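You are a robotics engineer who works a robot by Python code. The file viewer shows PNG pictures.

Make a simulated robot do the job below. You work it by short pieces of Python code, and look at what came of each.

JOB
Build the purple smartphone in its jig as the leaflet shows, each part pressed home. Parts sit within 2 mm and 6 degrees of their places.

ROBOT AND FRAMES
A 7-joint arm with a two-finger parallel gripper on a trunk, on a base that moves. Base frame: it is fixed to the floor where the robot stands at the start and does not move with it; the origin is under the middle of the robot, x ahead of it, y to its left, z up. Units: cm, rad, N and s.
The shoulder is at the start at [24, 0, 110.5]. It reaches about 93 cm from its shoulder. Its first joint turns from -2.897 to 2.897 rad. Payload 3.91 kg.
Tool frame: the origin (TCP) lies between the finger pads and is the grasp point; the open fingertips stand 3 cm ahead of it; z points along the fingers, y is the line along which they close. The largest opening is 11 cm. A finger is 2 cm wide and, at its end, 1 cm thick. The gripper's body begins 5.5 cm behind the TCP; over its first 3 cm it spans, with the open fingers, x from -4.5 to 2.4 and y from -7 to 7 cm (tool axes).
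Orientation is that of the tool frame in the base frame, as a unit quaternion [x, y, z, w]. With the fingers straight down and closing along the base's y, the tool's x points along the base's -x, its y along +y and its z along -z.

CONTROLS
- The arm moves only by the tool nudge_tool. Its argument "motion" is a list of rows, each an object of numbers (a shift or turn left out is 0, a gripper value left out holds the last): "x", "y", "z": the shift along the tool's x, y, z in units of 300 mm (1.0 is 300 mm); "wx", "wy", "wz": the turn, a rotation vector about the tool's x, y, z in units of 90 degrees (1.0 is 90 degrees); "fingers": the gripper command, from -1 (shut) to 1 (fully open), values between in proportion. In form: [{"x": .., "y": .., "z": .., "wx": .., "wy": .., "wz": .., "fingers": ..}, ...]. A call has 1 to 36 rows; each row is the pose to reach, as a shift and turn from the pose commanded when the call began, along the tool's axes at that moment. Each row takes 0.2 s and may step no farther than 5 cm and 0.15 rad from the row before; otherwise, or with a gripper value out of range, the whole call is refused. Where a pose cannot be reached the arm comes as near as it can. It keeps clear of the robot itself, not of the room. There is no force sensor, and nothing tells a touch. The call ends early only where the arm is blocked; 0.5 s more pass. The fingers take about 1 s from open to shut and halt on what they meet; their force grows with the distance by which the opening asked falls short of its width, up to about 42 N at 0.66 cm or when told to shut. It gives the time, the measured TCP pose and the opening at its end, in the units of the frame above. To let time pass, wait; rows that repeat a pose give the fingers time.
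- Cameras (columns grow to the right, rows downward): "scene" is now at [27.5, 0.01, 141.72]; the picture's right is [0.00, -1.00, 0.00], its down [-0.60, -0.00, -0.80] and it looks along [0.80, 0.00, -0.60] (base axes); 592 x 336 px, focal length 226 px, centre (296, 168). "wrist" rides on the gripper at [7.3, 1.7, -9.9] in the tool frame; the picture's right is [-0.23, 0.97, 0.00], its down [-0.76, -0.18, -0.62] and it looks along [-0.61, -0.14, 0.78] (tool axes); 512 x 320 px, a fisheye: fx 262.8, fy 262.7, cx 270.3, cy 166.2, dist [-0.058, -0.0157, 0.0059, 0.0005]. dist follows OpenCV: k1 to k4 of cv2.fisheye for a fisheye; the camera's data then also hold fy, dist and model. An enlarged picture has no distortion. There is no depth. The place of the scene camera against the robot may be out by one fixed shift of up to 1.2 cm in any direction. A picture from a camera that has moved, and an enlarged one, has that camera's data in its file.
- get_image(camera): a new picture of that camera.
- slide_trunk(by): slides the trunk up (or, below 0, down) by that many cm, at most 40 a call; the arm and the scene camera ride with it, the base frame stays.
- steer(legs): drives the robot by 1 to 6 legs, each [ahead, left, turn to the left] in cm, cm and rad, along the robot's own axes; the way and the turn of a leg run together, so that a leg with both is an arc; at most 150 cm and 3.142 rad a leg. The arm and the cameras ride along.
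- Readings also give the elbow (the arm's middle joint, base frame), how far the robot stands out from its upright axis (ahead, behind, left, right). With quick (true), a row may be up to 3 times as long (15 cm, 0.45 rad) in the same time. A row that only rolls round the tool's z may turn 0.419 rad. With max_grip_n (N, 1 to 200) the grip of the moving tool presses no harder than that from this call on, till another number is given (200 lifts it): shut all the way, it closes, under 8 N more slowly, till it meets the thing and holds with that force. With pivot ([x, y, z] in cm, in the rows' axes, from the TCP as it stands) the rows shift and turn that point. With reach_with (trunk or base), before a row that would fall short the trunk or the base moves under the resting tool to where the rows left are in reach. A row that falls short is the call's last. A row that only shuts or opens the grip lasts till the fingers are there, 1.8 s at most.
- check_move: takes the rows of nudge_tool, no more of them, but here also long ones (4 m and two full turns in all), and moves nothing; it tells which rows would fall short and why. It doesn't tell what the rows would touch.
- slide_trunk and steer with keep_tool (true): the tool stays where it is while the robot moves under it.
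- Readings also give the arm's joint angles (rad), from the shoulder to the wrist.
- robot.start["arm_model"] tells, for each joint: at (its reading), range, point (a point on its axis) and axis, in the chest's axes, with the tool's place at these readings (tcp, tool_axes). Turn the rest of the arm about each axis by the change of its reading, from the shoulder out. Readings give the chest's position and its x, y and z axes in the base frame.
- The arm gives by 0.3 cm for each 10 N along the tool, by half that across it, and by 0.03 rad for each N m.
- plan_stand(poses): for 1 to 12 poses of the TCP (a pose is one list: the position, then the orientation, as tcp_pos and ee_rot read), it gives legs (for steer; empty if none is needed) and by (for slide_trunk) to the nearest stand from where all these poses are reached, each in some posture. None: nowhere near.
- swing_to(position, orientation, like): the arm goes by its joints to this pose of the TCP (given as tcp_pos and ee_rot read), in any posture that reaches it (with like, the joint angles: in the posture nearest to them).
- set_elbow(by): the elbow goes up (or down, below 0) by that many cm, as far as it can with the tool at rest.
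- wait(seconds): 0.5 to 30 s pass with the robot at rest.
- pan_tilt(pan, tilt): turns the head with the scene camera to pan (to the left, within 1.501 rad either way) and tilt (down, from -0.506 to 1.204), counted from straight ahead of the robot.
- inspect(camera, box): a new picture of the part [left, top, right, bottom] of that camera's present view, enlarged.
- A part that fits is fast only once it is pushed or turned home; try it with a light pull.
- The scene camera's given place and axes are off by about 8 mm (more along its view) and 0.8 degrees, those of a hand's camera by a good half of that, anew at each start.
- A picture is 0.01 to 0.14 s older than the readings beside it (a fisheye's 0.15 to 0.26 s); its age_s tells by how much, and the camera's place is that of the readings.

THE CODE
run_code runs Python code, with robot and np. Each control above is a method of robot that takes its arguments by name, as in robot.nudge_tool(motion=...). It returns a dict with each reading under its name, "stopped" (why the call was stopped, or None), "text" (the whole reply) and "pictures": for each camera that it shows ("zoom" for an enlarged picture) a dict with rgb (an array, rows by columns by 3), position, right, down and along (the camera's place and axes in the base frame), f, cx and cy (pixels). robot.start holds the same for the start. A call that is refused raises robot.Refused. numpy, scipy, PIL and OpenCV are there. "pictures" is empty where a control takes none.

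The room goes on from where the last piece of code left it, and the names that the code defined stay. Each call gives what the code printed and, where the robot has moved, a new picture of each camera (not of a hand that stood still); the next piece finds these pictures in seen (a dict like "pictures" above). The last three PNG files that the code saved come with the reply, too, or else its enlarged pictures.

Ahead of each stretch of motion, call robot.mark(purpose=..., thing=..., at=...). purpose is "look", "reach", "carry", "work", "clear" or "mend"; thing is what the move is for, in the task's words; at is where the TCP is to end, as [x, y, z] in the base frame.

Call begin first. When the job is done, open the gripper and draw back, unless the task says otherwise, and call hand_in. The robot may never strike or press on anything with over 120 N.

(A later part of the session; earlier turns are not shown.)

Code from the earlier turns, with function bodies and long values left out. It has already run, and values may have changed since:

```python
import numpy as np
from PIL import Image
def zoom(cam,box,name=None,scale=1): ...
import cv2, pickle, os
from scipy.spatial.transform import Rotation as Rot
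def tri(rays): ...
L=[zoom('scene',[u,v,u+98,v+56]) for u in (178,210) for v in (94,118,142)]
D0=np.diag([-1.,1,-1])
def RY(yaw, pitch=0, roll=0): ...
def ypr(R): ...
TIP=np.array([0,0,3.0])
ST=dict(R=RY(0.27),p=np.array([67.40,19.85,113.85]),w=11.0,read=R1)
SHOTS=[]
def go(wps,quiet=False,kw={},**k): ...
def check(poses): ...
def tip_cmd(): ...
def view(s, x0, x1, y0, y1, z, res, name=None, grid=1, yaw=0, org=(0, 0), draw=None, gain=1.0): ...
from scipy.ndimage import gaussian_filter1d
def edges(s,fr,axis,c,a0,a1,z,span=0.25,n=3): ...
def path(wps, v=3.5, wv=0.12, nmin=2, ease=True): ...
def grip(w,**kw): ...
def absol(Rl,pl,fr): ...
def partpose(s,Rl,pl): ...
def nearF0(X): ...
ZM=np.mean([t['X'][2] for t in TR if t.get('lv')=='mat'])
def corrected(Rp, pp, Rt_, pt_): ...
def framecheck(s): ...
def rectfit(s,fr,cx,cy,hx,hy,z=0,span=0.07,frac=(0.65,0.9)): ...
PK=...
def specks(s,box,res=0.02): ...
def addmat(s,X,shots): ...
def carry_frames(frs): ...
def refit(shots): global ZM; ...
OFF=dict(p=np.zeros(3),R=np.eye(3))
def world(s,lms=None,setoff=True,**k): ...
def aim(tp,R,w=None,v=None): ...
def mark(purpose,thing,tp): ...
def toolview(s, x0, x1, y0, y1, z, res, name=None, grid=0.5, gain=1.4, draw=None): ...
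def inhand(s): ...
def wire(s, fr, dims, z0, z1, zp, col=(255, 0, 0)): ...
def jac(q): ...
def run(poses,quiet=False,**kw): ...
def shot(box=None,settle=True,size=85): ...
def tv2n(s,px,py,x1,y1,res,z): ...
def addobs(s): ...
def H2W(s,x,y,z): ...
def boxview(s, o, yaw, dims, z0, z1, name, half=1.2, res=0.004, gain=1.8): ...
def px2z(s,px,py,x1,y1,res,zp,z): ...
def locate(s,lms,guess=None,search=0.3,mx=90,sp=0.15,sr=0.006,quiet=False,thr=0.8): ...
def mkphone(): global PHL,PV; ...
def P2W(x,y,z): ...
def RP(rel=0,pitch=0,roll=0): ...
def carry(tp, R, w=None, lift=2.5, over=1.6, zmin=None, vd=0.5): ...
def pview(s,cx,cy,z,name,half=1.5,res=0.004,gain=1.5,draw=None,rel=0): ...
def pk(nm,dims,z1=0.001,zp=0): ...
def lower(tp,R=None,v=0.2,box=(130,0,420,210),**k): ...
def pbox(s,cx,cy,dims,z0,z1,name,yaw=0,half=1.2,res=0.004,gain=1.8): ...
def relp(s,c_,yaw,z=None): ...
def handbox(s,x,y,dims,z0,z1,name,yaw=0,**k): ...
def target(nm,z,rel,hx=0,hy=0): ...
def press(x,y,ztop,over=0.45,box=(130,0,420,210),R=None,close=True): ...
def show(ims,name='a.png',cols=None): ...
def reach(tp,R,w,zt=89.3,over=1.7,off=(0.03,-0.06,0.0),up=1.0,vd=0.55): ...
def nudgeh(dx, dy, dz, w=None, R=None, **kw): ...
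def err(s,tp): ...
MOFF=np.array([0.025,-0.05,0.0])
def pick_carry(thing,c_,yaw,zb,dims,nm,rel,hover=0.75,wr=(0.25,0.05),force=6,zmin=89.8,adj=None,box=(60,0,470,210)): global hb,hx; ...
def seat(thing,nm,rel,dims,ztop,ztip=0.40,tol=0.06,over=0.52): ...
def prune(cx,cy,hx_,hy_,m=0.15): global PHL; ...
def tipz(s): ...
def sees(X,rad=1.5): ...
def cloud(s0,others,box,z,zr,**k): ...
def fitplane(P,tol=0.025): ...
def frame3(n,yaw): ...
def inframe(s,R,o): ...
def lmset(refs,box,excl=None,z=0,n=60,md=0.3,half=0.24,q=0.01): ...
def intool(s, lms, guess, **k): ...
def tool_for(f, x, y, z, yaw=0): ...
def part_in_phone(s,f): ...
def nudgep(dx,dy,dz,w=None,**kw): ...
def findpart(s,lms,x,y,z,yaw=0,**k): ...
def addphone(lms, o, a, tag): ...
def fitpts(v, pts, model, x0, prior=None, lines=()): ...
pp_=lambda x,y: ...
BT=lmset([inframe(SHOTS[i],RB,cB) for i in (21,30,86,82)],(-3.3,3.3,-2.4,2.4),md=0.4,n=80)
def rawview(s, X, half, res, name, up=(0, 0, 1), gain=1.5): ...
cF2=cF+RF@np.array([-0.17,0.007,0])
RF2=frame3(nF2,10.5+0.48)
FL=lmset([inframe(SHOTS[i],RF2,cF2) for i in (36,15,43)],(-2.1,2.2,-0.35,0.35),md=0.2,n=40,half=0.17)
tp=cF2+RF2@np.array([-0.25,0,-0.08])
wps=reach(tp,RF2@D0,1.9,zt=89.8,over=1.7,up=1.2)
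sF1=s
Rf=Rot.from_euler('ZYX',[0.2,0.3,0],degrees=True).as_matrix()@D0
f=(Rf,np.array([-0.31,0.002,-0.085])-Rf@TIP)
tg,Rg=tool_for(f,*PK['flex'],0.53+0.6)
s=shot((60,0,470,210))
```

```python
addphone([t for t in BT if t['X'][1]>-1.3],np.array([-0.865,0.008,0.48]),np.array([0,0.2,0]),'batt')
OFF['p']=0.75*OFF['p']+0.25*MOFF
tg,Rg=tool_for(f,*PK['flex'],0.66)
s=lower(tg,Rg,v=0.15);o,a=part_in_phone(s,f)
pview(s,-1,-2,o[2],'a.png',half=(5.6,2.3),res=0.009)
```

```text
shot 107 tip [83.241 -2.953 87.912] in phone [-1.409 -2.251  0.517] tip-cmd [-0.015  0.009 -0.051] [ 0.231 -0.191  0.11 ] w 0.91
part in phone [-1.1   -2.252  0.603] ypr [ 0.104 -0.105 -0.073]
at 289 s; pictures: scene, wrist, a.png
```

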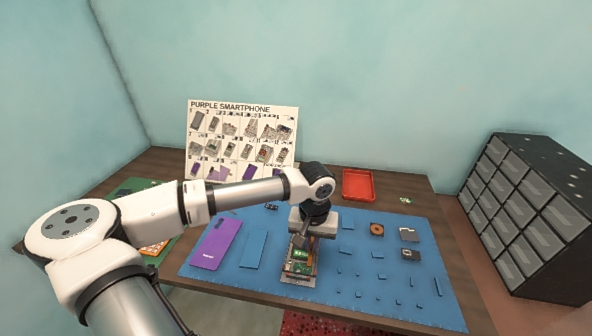

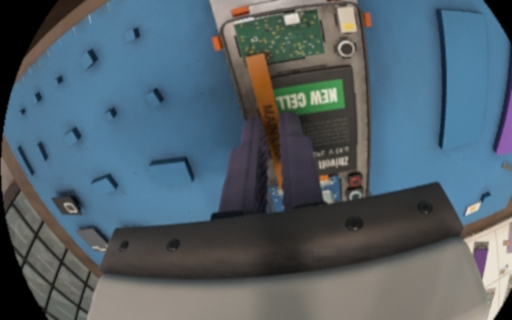

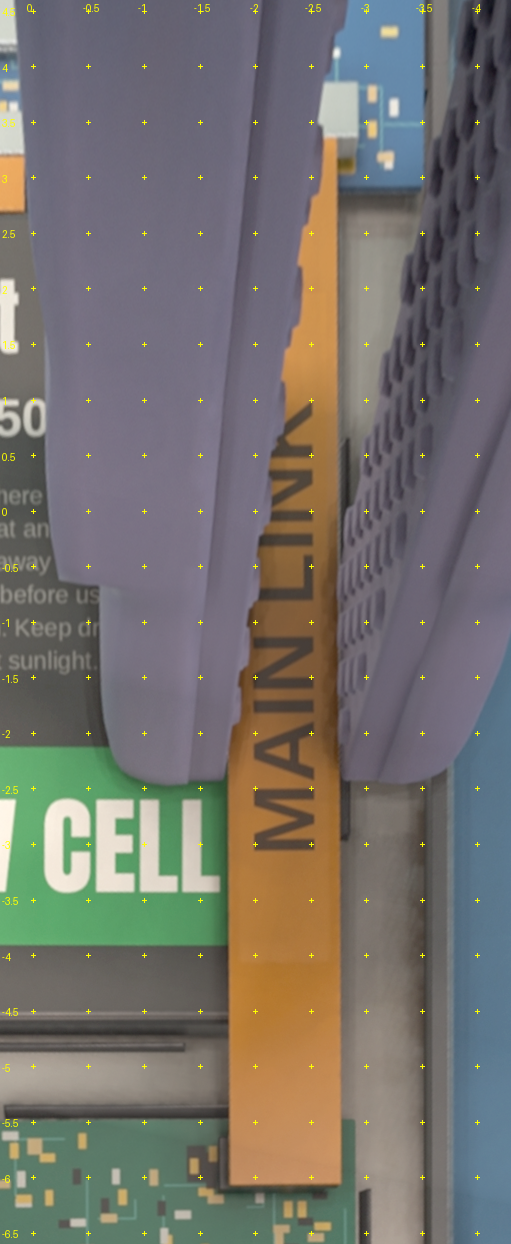

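```python
nudgep(0,0.04,0.02,1.45)
mark('work','orange flex (press home)',P2W(*PK['flex'],0.6))
go([(tip_cmd()+[0,0,0.5],ST['R'],None,0.3)],quiet=True)
s=shot((130,0,420,210));world(s,setoff=False,quiet=True)
o,a=findpart(s,FL,*PK['flex'],0.56,sr=0.01,sp=0.1)
pview(s,-1,-2,0.56,'a.png',half=(5.6,2.3),res=0.009)
```

```text
shot 108 tip [83.259 -2.97  88.464] in phone [-1.389 -2.264  1.07 ] tip-cmd [-0.005 -0.047 -0.019] [ 0.242 -0.183  0.083] w 1.4
locate: n 15 of 15 inl 15 med 0.14 sd deg [0.53  0.392 0.093] cm [0.025 0.008 0.054] | shift [-0.022  0.007 -0.027] [-0.263  0.283 -0.001]
part in phone [-1.063 -2.206  0.589] ypr [ 0.263 -0.283 -0.001]
at 292 s; pictures: scene, wrist, a.png
```

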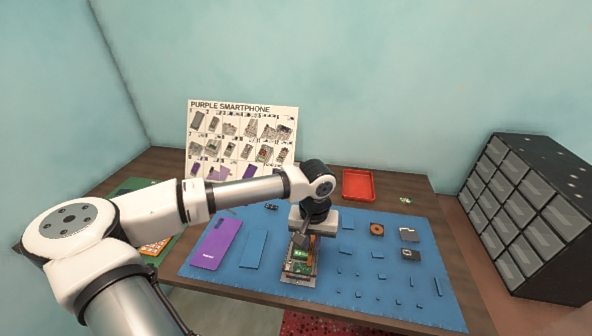

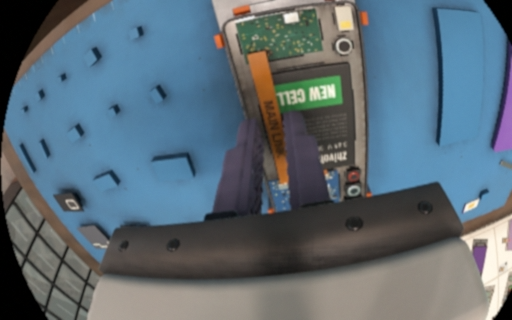

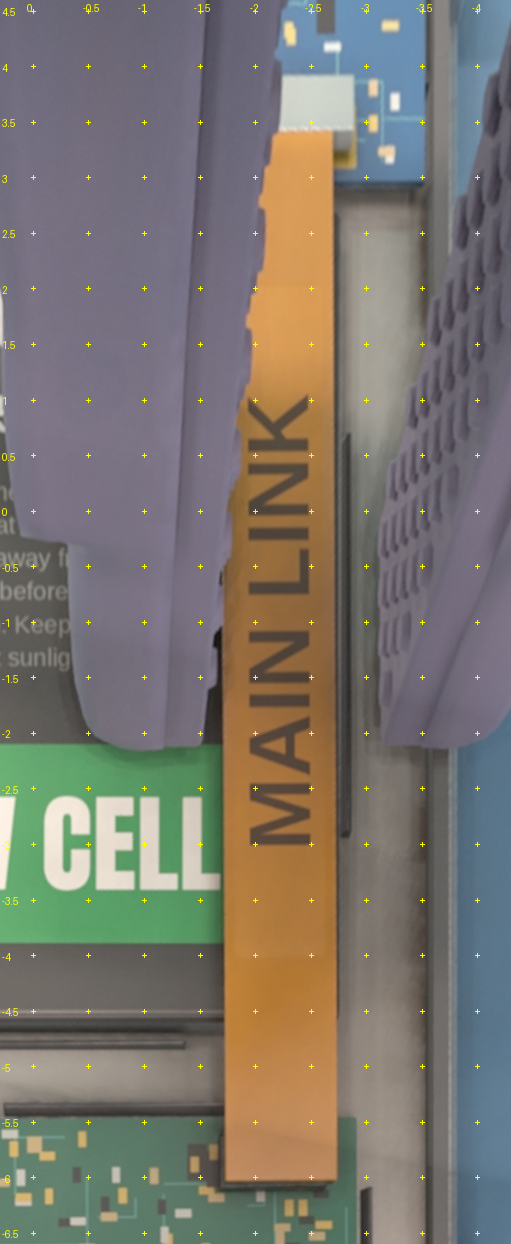

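```python
OFF['p']=0.5*OFF['p']+0.5*MOFF
s=press(PK['flex'][0],PK['flex'][1]+0.03,0.52,over=0.55)
pview(s,-1,-2,0.52,'a.png',half=(5.6,2.3),res=0.009)
for t in sees(np.array([91.6,-23.1,ZM+0.9]),2.0): print(t)
```

```text
shot 109 tip [83.564 -2.961 87.943] in phone [-1.09  -2.199  0.548] tip-cmd [-0.003 -0.048  0.453] [ 0.079 -0.313  0.053] w 0.0
(15, 5, 24.4, [0.76, -0.21, -0.62])
(17, 4, 24.6, [0.93, 0.3, -0.22])
(19, 4, 24.4, [0.85, 0.05, -0.52])
(36, 5, 21.4, [0.78, -0.07, -0.62])
(37, 5, 21.5, [0.78, -0.06, -0.63])
(51, 4, 32.5, [0.29, -0.83, -0.48])
(57, 5, 32.0, [0.26, -0.83, -0.5])
(63, 5, 31.3, [0.21, -0.84, -0.5])
(98, 5, 17.8, [0.25, -0.6, -0.76])
(99, 5, 17.8, [0.25, -0.6, -0.76])
at 295 s; pictures: scene, wrist, a.png
```

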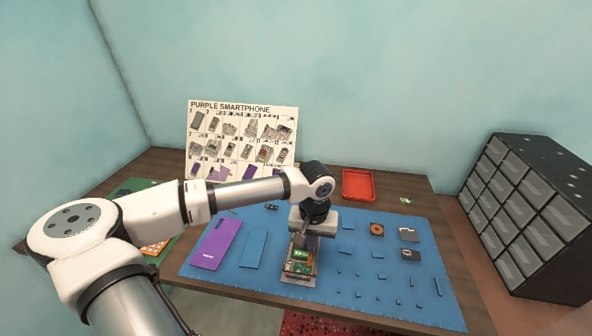

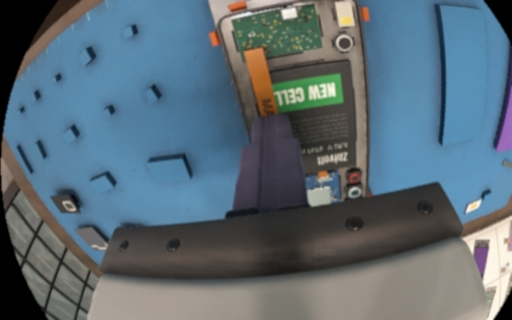

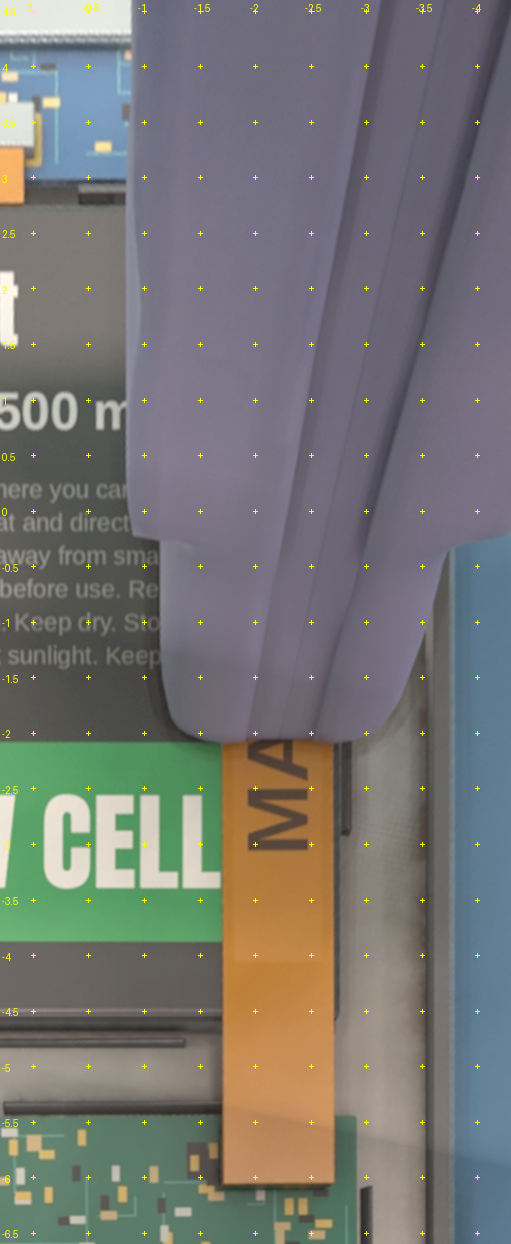

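```python
rng=np.random.default_rng(1)
LZ=[]
for k in range(10):
    d=rng.uniform(-1,1,2);LZ.append(zoom('scene',np.array([250,126,302,178])+np.r_[d,d]))
print(LZ[0]['rgb'].shape,LZ[0]['f'],LZ[0]['position'],L[0]['position'] if isinstance(L[0],dict) else type(L[0]))
Image.fromarray(LZ[0]['rgb']).resize((1400,1400),Image.BICUBIC).save('a.png')
```

```text
(336, 592, 3) 1462.2 [ 47.45   0.2  141.98] [ 47.51   0.19 141.71]
at 295 s; pictures: a.png
```

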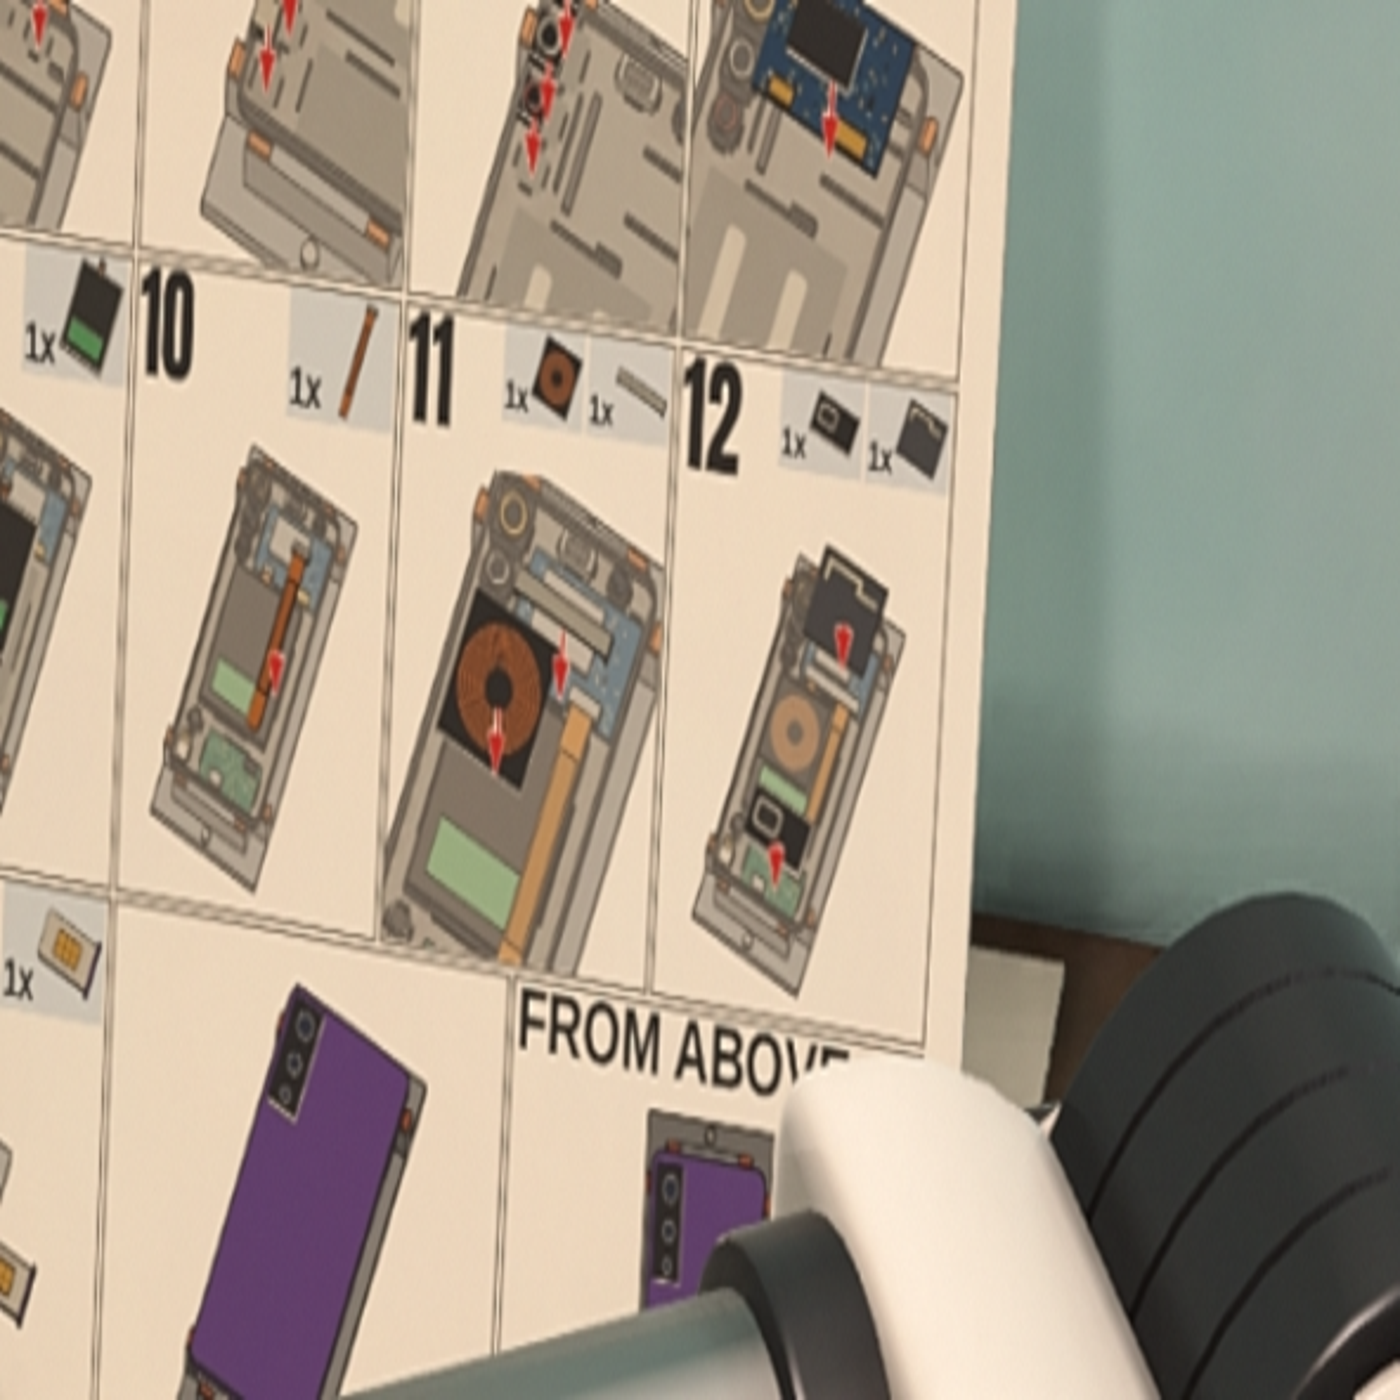

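```python
def zray(p,u,v): 
    d=np.array(p['along'])+np.array(p['right'])*(u-p['cx'])/p['f']+np.array(p['down'])*(v-p['cy'])/p['f'];return d/np.linalg.norm(d)
p=LZ[0]
cs=[(140,258),(955,393),(924,1044),(118,890)]
ds=[zray(p,u*592/1400,v*336/1400) for u,v in cs]
# rectangle from four rays
A=np.stack([-ds[1],ds[2],-ds[3]],1);k=np.linalg.solve(A,-ds[0]);Q=np.array([ds[0],k[0]*ds[1],k[1]*ds[2],k[2]*ds[3]])*80
ex=Q[1]-Q[0];ey=Q[3]-Q[0];print(np.linalg.norm(ex),np.linalg.norm(ey),np.degrees(np.arccos(ex@ey/np.linalg.norm(ex)/np.linalg.norm(ey))))
EX=ex/np.linalg.norm(ex);EY=ey/np.linalg.norm(ey);Q0=Q[0]
def leaf(a0,a1,b0,b1,res,ps=None,sharp=0):
    ps=LZ if ps is None else ps
    A,B=np.meshgrid(np.arange(a0,a1,res),np.arange(b0,b1,res));D=Q0+A[...,None]*EX+B[...,None]*EY;acc=0;ws=0
    for p in ps:
        z=D@np.array(p['along']);u=(p['cx']+p['f']*(D@np.array(p['right']))/z).astype(np.float32);v=(p['cy']+p['f']*(D@np.array(p['down']))/z).astype(np.float32)
        m=((u>1)&(u<591)&(v>1)&(v<335)).astype(np.float32)[...,None]
        acc=acc+cv2.remap(p['rgb'].astype(np.float32),u-.5,v-.5,cv2.INTER_LANCZOS4)*m;ws=ws+m
    im=acc/np.maximum(ws,1e-6)
    if sharp: im=im+sharp*(im-cv2.GaussianBlur(im,(0,0),0.05/res))
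    return im.clip(0,255)
im=leaf(6,19,-0.3,9.5,0.008,sharp=0.6);Image.fromarray(im.astype(np.uint8)).save('a.png');print(im.shape)
```

```text
18.430202527862527 8.016751859897674 89.42249054110184
(1225, 1625, 3)
at 295 s; pictures: a.png
```

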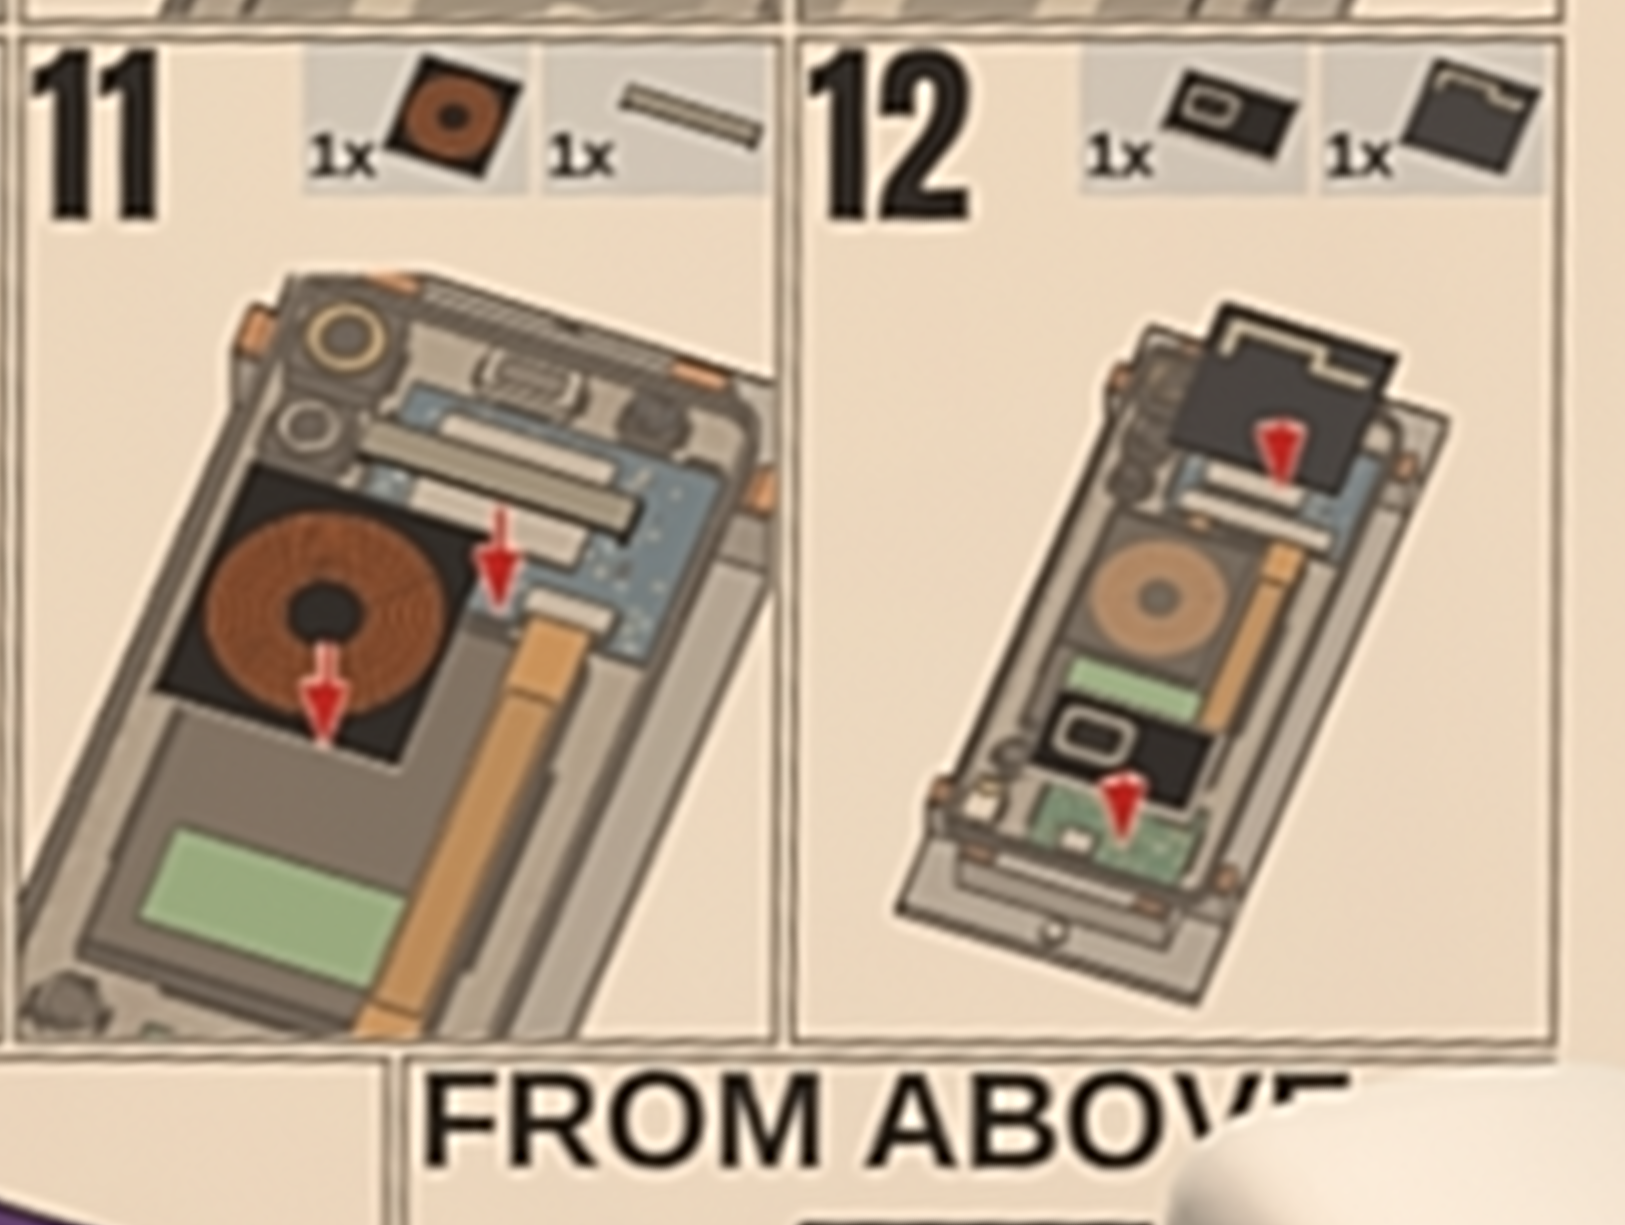

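```python
LRES=0.008;LA0,LB0=-0.3,-0.3
LIM=leaf(LA0,19,LB0,9.5,LRES,sharp=0.3).astype(np.float32)
def lp(u,v): return np.array([6+u*0.008,-0.3+v*0.008])
pts=[((178,823),(-2.06,2.1,.48)),((137,916),(-3.86,2.1,.48)),((80,940),(-4.51,2.775,.47)),((345,338),(6.99,2.65,.64)),((309,427),(5.32,2.65,.58)),((447,411),(6.39,.805,.45)),((617,465),(6.39,-1.995,.45)),((718,477),(6.775,-3.595,.29)),((642,665),(3.225,-3.595,.29)),((415,380),(6.775,1.505,.29)),((535,585),(3.86,-1.5,.52)),((617,611),(3.86,-2.9,.52))]
from scipy.optimize import least_squares as lsq
def lproj(c,X):
    az,el,sc,a0,b0,sk,asp,rot=c;X=np.asarray(X,float)
    r_=np.array([np.sin(az),-np.cos(az),0]);d_=np.array([-np.cos(az)*np.sin(el),-np.sin(az)*np.sin(el),-np.cos(el)])
    a=X@r_;b=X@d_
    return np.stack([a0+sc*(a+sk*b),b0+sc*(asp*b+rot*a)],-1)
def res(c): return np.r_[np.concatenate([(lproj(c,X)-lp(*uv))/0.02 for uv,X in pts]),c[5]/0.01,(c[6]-1)/0.02,c[7]/0.005]
r=lsq(res,[0.35,1.0,0.5,9,6,0,1,0]);C11=r.x;print(np.degrees(C11[:2]),C11[2:],np.abs(r.fun).max())
pts12=[((1148,325),(9.9,4.35,-1.875)),((1450,421),(9.9,-4.35,-1.875)),((1198,992),(-9.9,-4.35,-1.875)),((897,900),(-9.9,4.35,-1.875)),((1074,655),(-2.06,2.1,.48))]
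def res12(q): 
    c=C11.copy();c[2:5]=q;return np.concatenate([(lproj(c,X)-lp(*uv))/0.02 for uv,X in pts12])
r=lsq(res12,[0.3,15,5]);C12=C11.copy();C12[2:5]=r.x;print(r.x,r.fun)
def lsample(c,P,im=None):
    q=lproj(c,P);return cv2.remap(LIM if im is None else im,((q[...,0]-LA0)/LRES).astype(np.float32),((q[...,1]-LB0)/LRES).astype(np.float32),cv2.INTER_LINEAR)
class LV:
    def __init__(s,c,im=None): s.c=c;s.im=im
    def sample(s,P): return lsample(s.c,P,s.im).clip(0,255).astype(np.uint8)
view(LV(C11),-9,9,-4.5,4.5,0.5,0.013,'t0.png');view(LV(C12),-9,9,-4.5,4.5,0.5,0.013,'t1.png');show(['t0.png','t1.png'])
```

```text
[20.226 59.419] [ 0.519  8.814  5.882 -0.001  0.992 -0.   ] 2.0804671504078165
[ 0.291 15.383  4.703] [ 0.446 -0.148 -1.696 -1.206 -0.527  1.145  1.216  0.602  0.561 -0.392]
at 295 s; pictures: a.png
```

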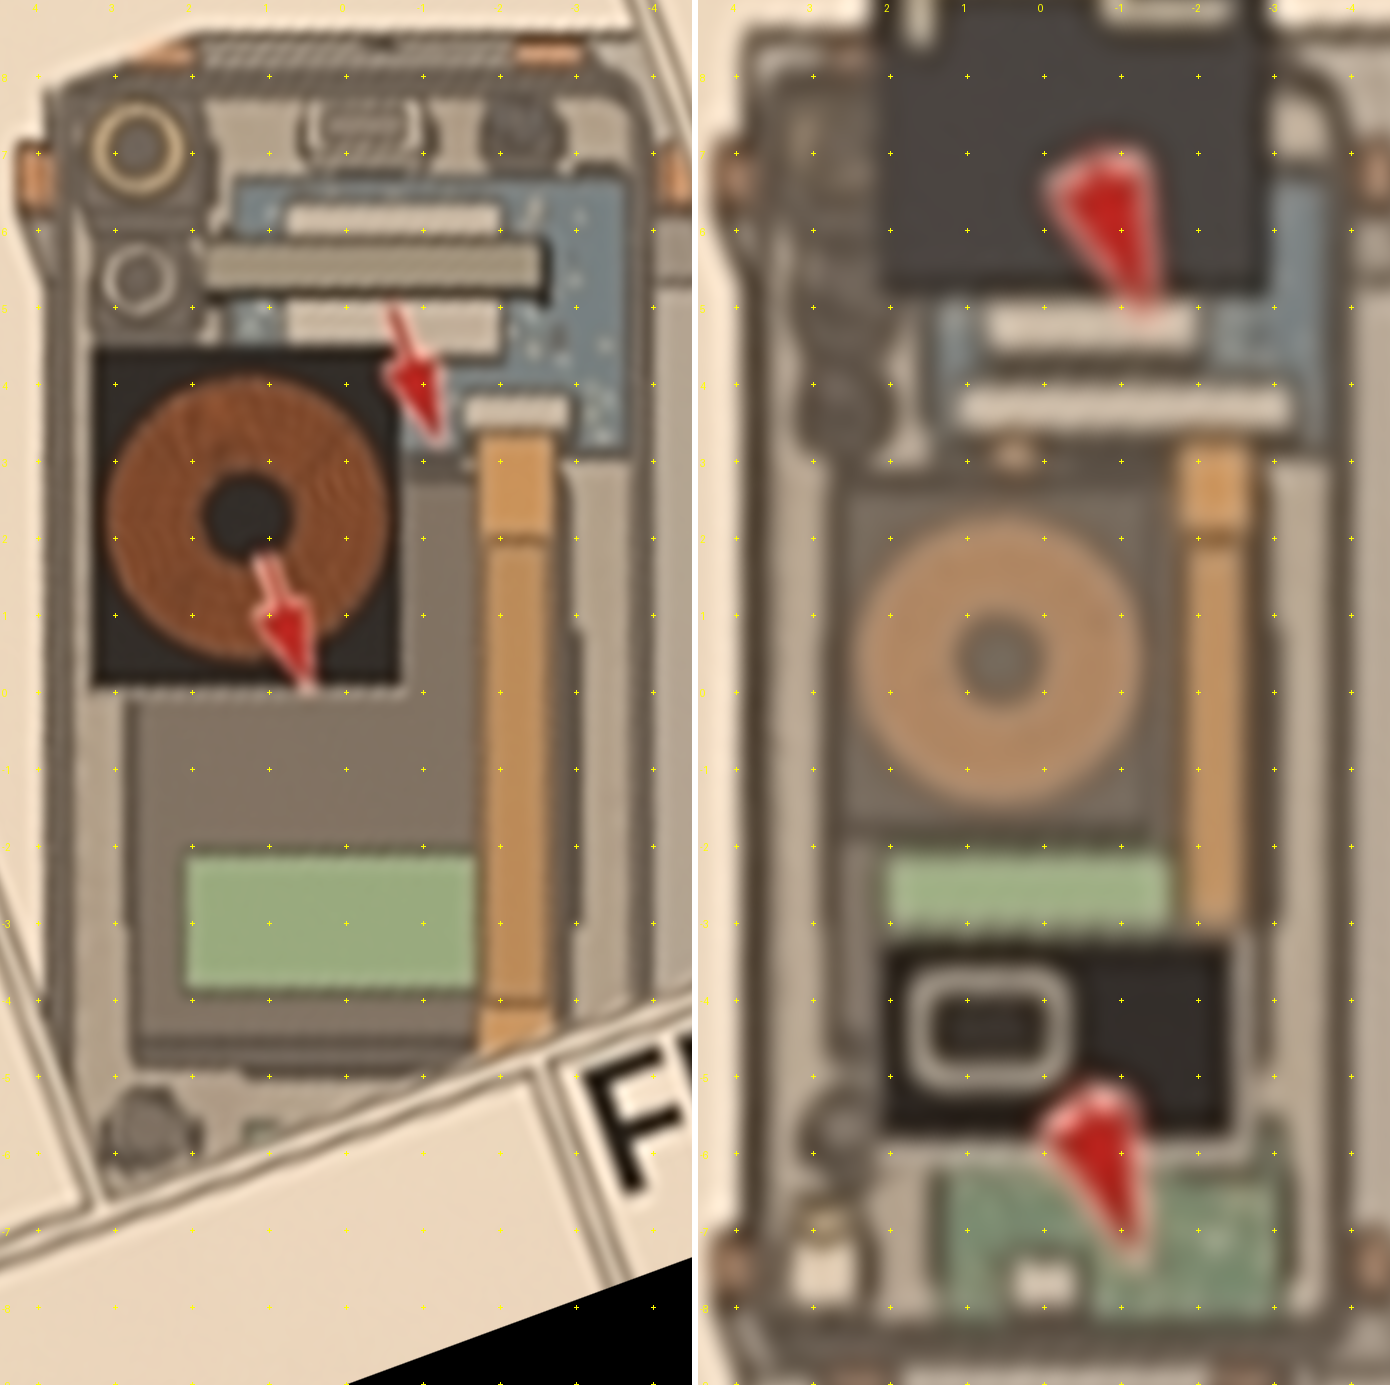

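```python
def lprof(c,axis,t0,t1,a0,a1,z,im=None):
    t=np.arange(t0,t1,0.01);u=np.linspace(a0,a1,30);T,U=np.meshgrid(t,u,indexing='ij')
    P=np.stack([T,U,0*T+z] if axis=='x' else [U,T,0*T+z],-1);return t,lsample(c,P,im).mean(1)
def ledge(c,axis,t0,a0,a1,z,sg,span=0.3,w=(1,1,1),im=None):
    t,pr=lprof(c,axis,t0-span-0.1,t0+span+0.1,a0,a1,z,im);g=gaussian_filter1d(pr@np.array(w,float),4,order=1)*sg;i=10+np.argmax(g[10:-10])
    return t[i]+0.01*0.5*(g[i-1]-g[i+1])/(g[i-1]-2*g[i]+g[i+1])
def lband(c,axis,t0,t1,a0,a1,z,sg=1,**k):
    a=ledge(c,axis,t0,a0,a1,z,sg,**k);b=ledge(c,axis,t1,a0,a1,z,-sg,**k);return round((a+b)/2,3),round(b-a,3)
def lcircle(c,cx,cy,r,z,sg=-1,w=(1,0,-0.5),skip=None):
    pts=[]
    for th in np.arange(0,360,6):
        if skip and skip[0]<th<skip[1]: continue
        d=np.array([np.cos(np.radians(th)),np.sin(np.radians(th))]);t=np.arange(r-0.35,r+0.35,0.01);P=np.c_[cx+t*d[0],cy+t*d[1],0*t+z]
        g=gaussian_filter1d(lsample(c,P[None])[0]@np.array(w),4,order=1)*sg;pts.append(P[8+np.argmax(g[8:-8]),:2])
    pts=np.array(pts);q=lsq(lambda q:np.linalg.norm(pts-q[:2],axis=1)-q[2],[cx,cy,r],loss='soft_l1',f_scale=0.02);return q.x
for nm,c in (('11',C11),('12',C12)):
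    print(nm,'flex y',lband(c,'y',-2.65,-1.75,-2.8,-1,0.52),lband(c,'y',-2.65,-1.75,0,1.6,0.52),lband(c,'y',-2.7,-1.7,2.3,3.0,0.52))
    print(' shield y',lband(c,'y',-2,0.8,4.55,4.9,0.45),'bottom',ledge(c,'x',4.4,-1.8,-1.4,0.45,1),'label top',ledge(c,'x',-2.06,-1.2,1.6,0.48,-1),'left',ledge(c,'y',2.1,-2.9,-2.3,0.48,-1))
    t,pr=lprof(c,'x',1.6,2.4,-2.45,-1.95,0.52);print(' flex line',t[np.argmin(gaussian_filter1d(pr.sum(1),3))])
print('coil12',lcircle(C12,0.42,0.57,1.83,0.55),lcircle(C12,0.42,0.57,0.6,0.55,sg=1))
print('coil11',lcircle(C11,2.28,1.28,1.83,0.55,skip=(170,230)),lcircle(C11,2.28,1.28,0.6,0.55,sg=1,skip=(170,240)))
print('bracket12 x',lband(C12,'x',3.4,3.95,-1.3,-0.2,0.58),lband(C12,'x',3.4,3.95,-2.9,-1.5,0.58),'y',lband(C12,'y',-3.2,1.1,3.5,3.85,0.58))
print('bracket11 x',lband(C11,'x',5.2,5.85,-1.8,0.5,0.58),'y',lband(C11,'y',-2.5,1.8,5.35,5.7,0.58))
print('flexcon11',lband(C11,'x',3.4,3.85,-2.7,-1.7,0.52),lband(C11,'y',-2.9,-1.5,3.5,3.75,0.52))
print('usb12',lband(C12,'x',-7.9,-7.4,-0.25,0.25,0.4),lband(C12,'y',-0.4,0.4,-7.8,-7.5,0.4))
```

```text
11 flex y (np.float64(-2.219), np.float64(0.73)) (np.float64(-2.214), np.float64(0.732)) (np.float64(-2.22), np.float64(0.922))
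 shield y (np.float64(-0.601), np.float64(2.716)) bottom 4.43865347438638 label top -2.1337440366752585 left 2.0651052345686067
 flex line 1.9600000000000004
12 flex y (np.float64(-2.245), np.float64(0.691)) (np.float64(-2.246), np.float64(0.7)) (np.float64(-2.22), np.float64(0.866))
 shield y (np.float64(-0.613), np.float64(2.633)) bottom 4.4910908479533695 label top -2.1144250737358647 left 2.0135587955539864
 flex line 1.9800000000000004
coil12 [0.383 0.578 1.848] [0.393 0.567 0.589]
coil11 [2.241 1.274 1.833] [2.239 1.27  0.604]
bracket12 x (np.float64(3.663), np.float64(0.56)) (np.float64(3.672), np.float64(0.479)) y (np.float64(-1.063), np.float64(4.246))
bracket11 x (np.float64(5.488), np.float64(0.494)) y (np.float64(-0.377), np.float64(4.304))
flexcon11 (np.float64(3.641), np.float64(0.352)) (np.float64(-2.031), np.float64(1.708))
usb12 (np.float64(-7.652), np.float64(0.508)) (np.float64(0.005), np.float64(0.732))
at 295 s; pictures: none, as the robot has not moved
```

```python
PK['coil']=(0.39,0.585);PK['brk']=(3.64,-1.045)
def scircle(s,cx,cy,r,z,sg=-1,w=(1,0,-0.5),span=0.12):
    th=np.radians(np.arange(0,360,5));t=np.arange(r-span,r+span,0.004)
    P=np.stack([cx+np.cos(th)[:,None]*t,cy+np.sin(th)[:,None]*t,np.full((len(th),len(t)),z)],-1);I=s.sample(P).astype(float)@np.array(w)
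    g=gaussian_filter1d(I,3,axis=1,order=1)*sg;i=np.argmax(g[:,4:-4],1)+4;pts=P[np.arange(len(th)),i,:2];m=g[np.arange(len(th)),i]>0.4*np.median(g.max(1))
    q=lsq(lambda q:np.linalg.norm(pts[m]-q[:2],axis=1)-q[2],[cx,cy,r],loss='soft_l1',f_scale=0.01);return q.x
rays=[]
for i in (98,99,36,37,15,19,63):
    q=np.array([91.55,-23.12,0.6])
    for sp in (0.25,0.1): q=scircle(SHOTS[i],q[0],q[1],0.6,ZM+0.9,sg=1,span=sp)
    print(i,q);rays.append(SHOTS[i].ray(np.r_[q[:2],ZM+0.9]))
cC,e=tri(rays);print(cC-[0,0,ZM],e)
for k,i in enumerate((98,36,63)): boxview(SHOTS[i],cC,-15.8,(4.4,4.0),ZM+0.8,cC[2],'t%d.png'%k,half=2.8,res=0.009)
show(['t0.png','t1.png','t2.png'])
fr=dict(o=np.r_[cC[:2],0],yaw=-15.8)
for i in (98,36):
    print([edges(SHOTS[i],fr,'y',c,a0,a0+0.8,cC[2],span=0.12,n=1) for c in(2,-2) for a0 in(-2,1.2)]);print([edges(SHOTS[i],fr,'x',c,a0,a0+0.8,cC[2],span=0.12,n=1) for c in(2.2,-2.2) for a0 in(-1.9,1.1)])
```

```text
98 [ 91.548 -23.152   0.632]
99 [ 91.541 -23.145   0.631]
36 [ 91.609 -23.103   0.629]
37 [ 91.591 -23.09    0.628]
15 [ 91.603 -23.112   0.627]
19 [ 91.627 -23.084   0.624]
63 [ 91.554 -23.222   0.619]
[ 91.52  -23.091   0.969] [0.006927809332823504, 0.001108271610421181, 0.004209154201619557, 0.011436965177900951, 0.0021880339559730037, 0.003592306290680291, 0.008254788976218976]
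[[(2.028, -5.4)], [(1.977, -3.5)], [(-1.975, -5.7)], [(-2.022, -8.5)]]
[[(2.183, 7.8)], [(2.229, 5.9)], [(-2.261, -5.8)], [(-2.166, 3.3)]]
[[(2.026, 5.4)], [(1.972, 7.2)], [(-1.99, 3.1)], [(-2.033, -5.9)]]
[[(2.179, 4.8)], [(2.227, 7.1)], [(-2.229, 4.0)], [(-2.193, 3.7)]]
at 295 s; pictures: a.png
```

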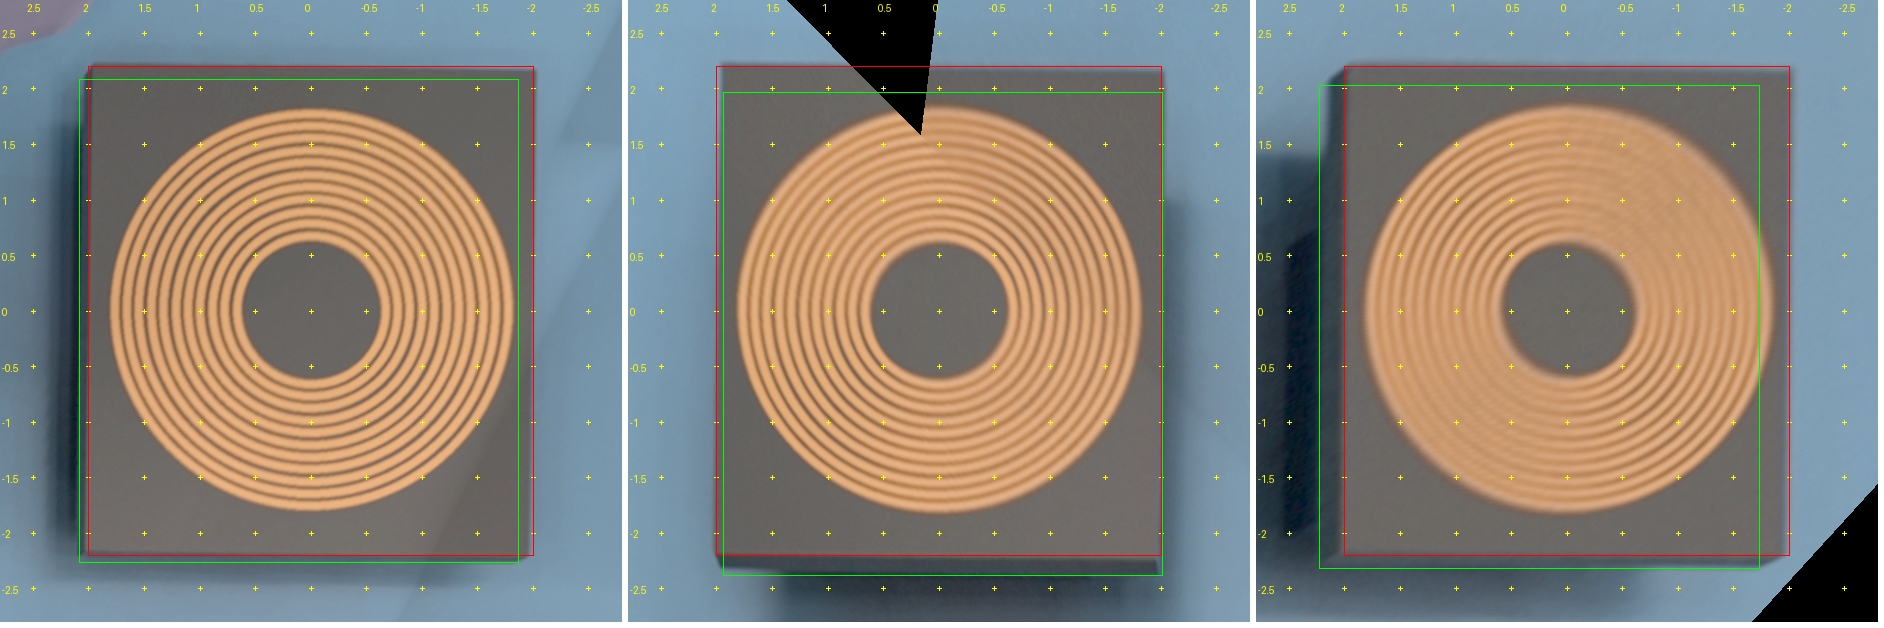

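```python
yC=-16.7;tp=np.r_[cC[:2],ZM+0.8+0.01]
wps=reach(tp,RY(yC),5.0,zt=89.8,over=1.7,up=1.2)
ps=path(wps);check(ps)
mark('reach','charging coil',tp)
run(ps,quiet=True)
s=shot((20,0,470,220));world(s);v=relp(s,cC,yC,ZM+0.8)
print(scircle(inhand(s),-v[0],-v[1],0.62,0.17-v[2],sg=1))
handbox(s,-v[0],-v[1],(4.4,4.0),-v[2],0.15-v[2],'a.png',half=3.4,res=0.009)
```

```text
every row is in reach
locate: too few 2 11
shot 110 tip [ 91.481 -22.991  85.926] in phone [ 10.415 -20.406  -1.469] tip-cmd [-0.009  0.04  -0.004] [-0.044 -0.104 -0.044] w 4.96
tip rel part [-0.066  0.085  0.006] ypr [-0.044 -0.104 -0.044]
[ 0.028 -0.018  0.644]
at 298 s; pictures: scene, wrist, a.png
```

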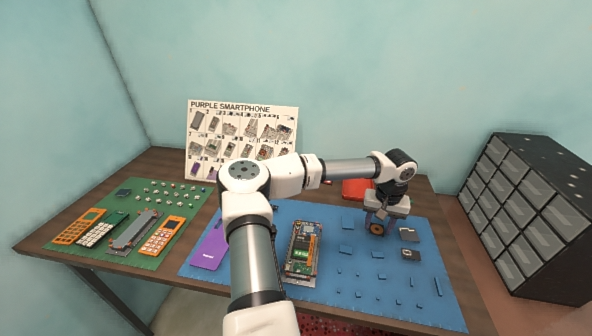

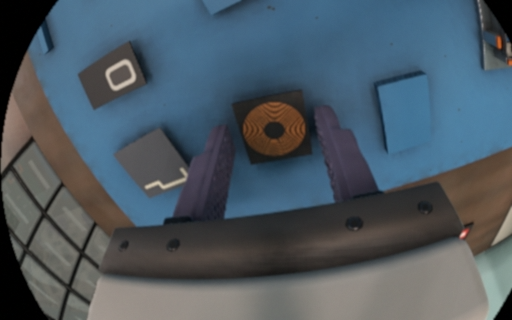

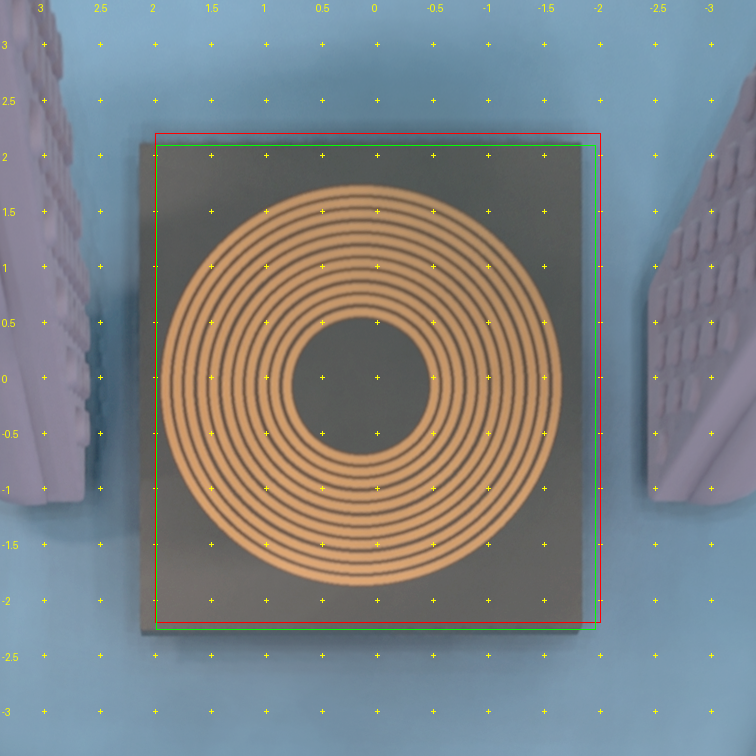

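```python
sC0=s
for i in (98,99): print(scircle(SHOTS[i],cC[0],cC[1],1.81,cC[2],span=0.05),scircle(SHOTS[i],cC[0],cC[1],0.63,cC[2],sg=1,span=0.05))
def coilhand(s,g):
    h=inhand(s);z=g[2];q=np.array([g[0],g[1]])
    for it in range(3):
        a_=scircle(h,q[0],q[1],0.63,z,sg=1,span=0.2 if it==0 else 0.05);b_=scircle(h,a_[0],a_[1],1.81,z,span=0.05);q=b_[:2]
        o_=h.cam()[1];k=RCO/b_[2];X=o_+(np.r_[q,z]-o_)*k;q=X[:2];z=X[2]
    fr=dict(o=np.r_[q,0],yaw=0)
    e=[edges(h,fr,'y',c,a0,a0+0.5,z-0.02,span=0.1,n=1)[0][0] for c in(2,-2) for a0 in(-2.1,1.6)]
    e2=[edges(h,fr,'x',c,a0,a0+0.8,z-0.02,span=0.1,n=1)[0][0] for c in(2.2,) for a0 in(-1.7,0.6)]
    print('coil in hand',X,e,e2,'yaw',np.degrees((e[1]-e[0]+e[3]-e[2])/2/3.7),np.degrees(-(e2[1]-e2[0])/2.3));return X
RCO=scircle(SHOTS[98],cC[0],cC[1],1.81,cC[2],span=0.05)[2]
X=coilhand(s,[-0.01,0.065,0.16])
```

```text
[ 91.53  -23.099   1.805] [ 91.527 -23.097   0.628]
[ 91.523 -23.092   1.805] [ 91.52  -23.089   0.628]
coil in hand [0.032 0.057 0.082] [2.003, 2.012, -2.005, -2.001] [2.219, 2.215] yaw 0.10065474779325195 0.09964483393579543
at 298 s; pictures: none, as the robot has not moved
```

```python
nudgeh(0,0.05,-0.05,0,max_grip_n=7,quiet=True)
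s=shot((20,0,470,220));sC1=s;print(s.read['width'],np.array(s.read['tcp_pos'])-np.array(sC0.read['tcp_pos']))
XC=coilhand(s,[0.03,0,0.13])
handbox(s,XC[0],XC[1],(4.4,4.0),XC[2]-0.15,XC[2],'a.png',half=3.4,res=0.009)
```

```text
3.95 [-0.03  0.01 -0.1 ]
coil in hand [ 0.072 -0.005  0.204] [2.01, 2.001, -1.996, -2.005] [2.2, 2.233] yaw -0.13936811232911755 -0.8220698799703097
at 300 s; pictures: scene, wrist, a.png
```

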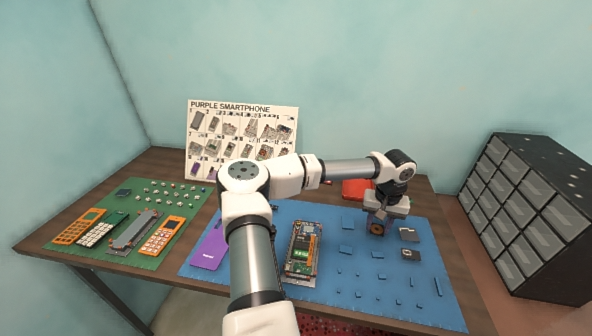

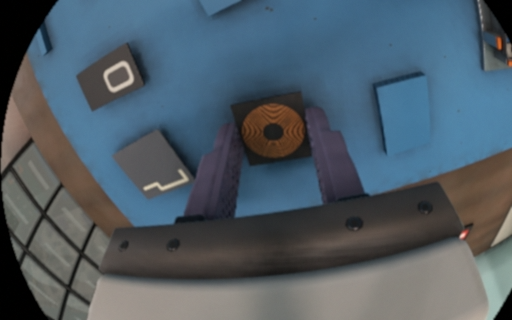

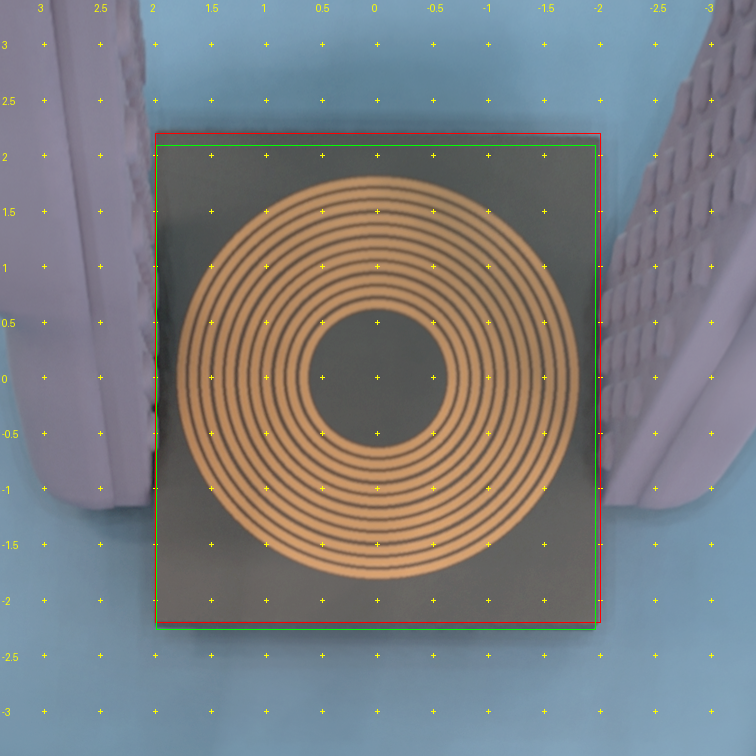

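```python
f=(D0,np.array([-0.06,0.003,-0.18])-D0@TIP)
prune(*PK['flex'],5,0.5,0.2);prune(*PK['coil'],2.2,2.0,0.3)
OFF.update(p=MOFF+[-0.02,0.05,0],R=np.eye(3))
tg,Rg=tool_for(f,*PK['coil'],0.63+0.65)
mark('carry','charging coil',tool_for(f,*PK['coil'],0.76)[0])
go(carry(tg,Rg,zmin=90.0,over=1.2),quiet=True)
s=shot((60,0,470,210))
world(s);XC=coilhand(s,XC);o,a=part_in_phone(s,f)
of,af=findpart(s,FL,*PK['flex'],0.52,sr=0.01,sp=0.1)
pview(s,0,0,0.52,'a.png',half=(8.6,4.3),res=0.012)
```

```text
locate: n 73 of 90 inl 72 med 0.28 sd deg [0.025 0.024 0.01 ] cm [0.001 0.002 0.004] | shift [ 0.015 -0.026 -0.069] [0.035 0.005 0.061]
shot 112 tip [85.479 -0.544 88.473] in phone [0.342 0.532 1.078] tip-cmd [ 0.006 -0.057 -0.022] [ 0.119 -0.14  -0.101] w 3.95
coil in hand [ 0.072 -0.005  0.202] [2.009, 2.038, -2.014, -2.001] [2.203, 2.228] yaw 0.3251922621012766 -0.6227802120987298
part in phone [0.401 0.529 1.259] ypr [ 0.119 -0.14   0.101]
locate: n 15 of 15 inl 15 med 0.19 sd deg [0.491 0.466 0.191] cm [0.014 0.014 0.043] | shift [ 0.01  -0.002  0.002] [-0.199  0.222  0.155]
part in phone [-1.086 -2.202  0.505] ypr [ 0.199 -0.223  0.155]
at 304 s; pictures: scene, wrist, a.png
```

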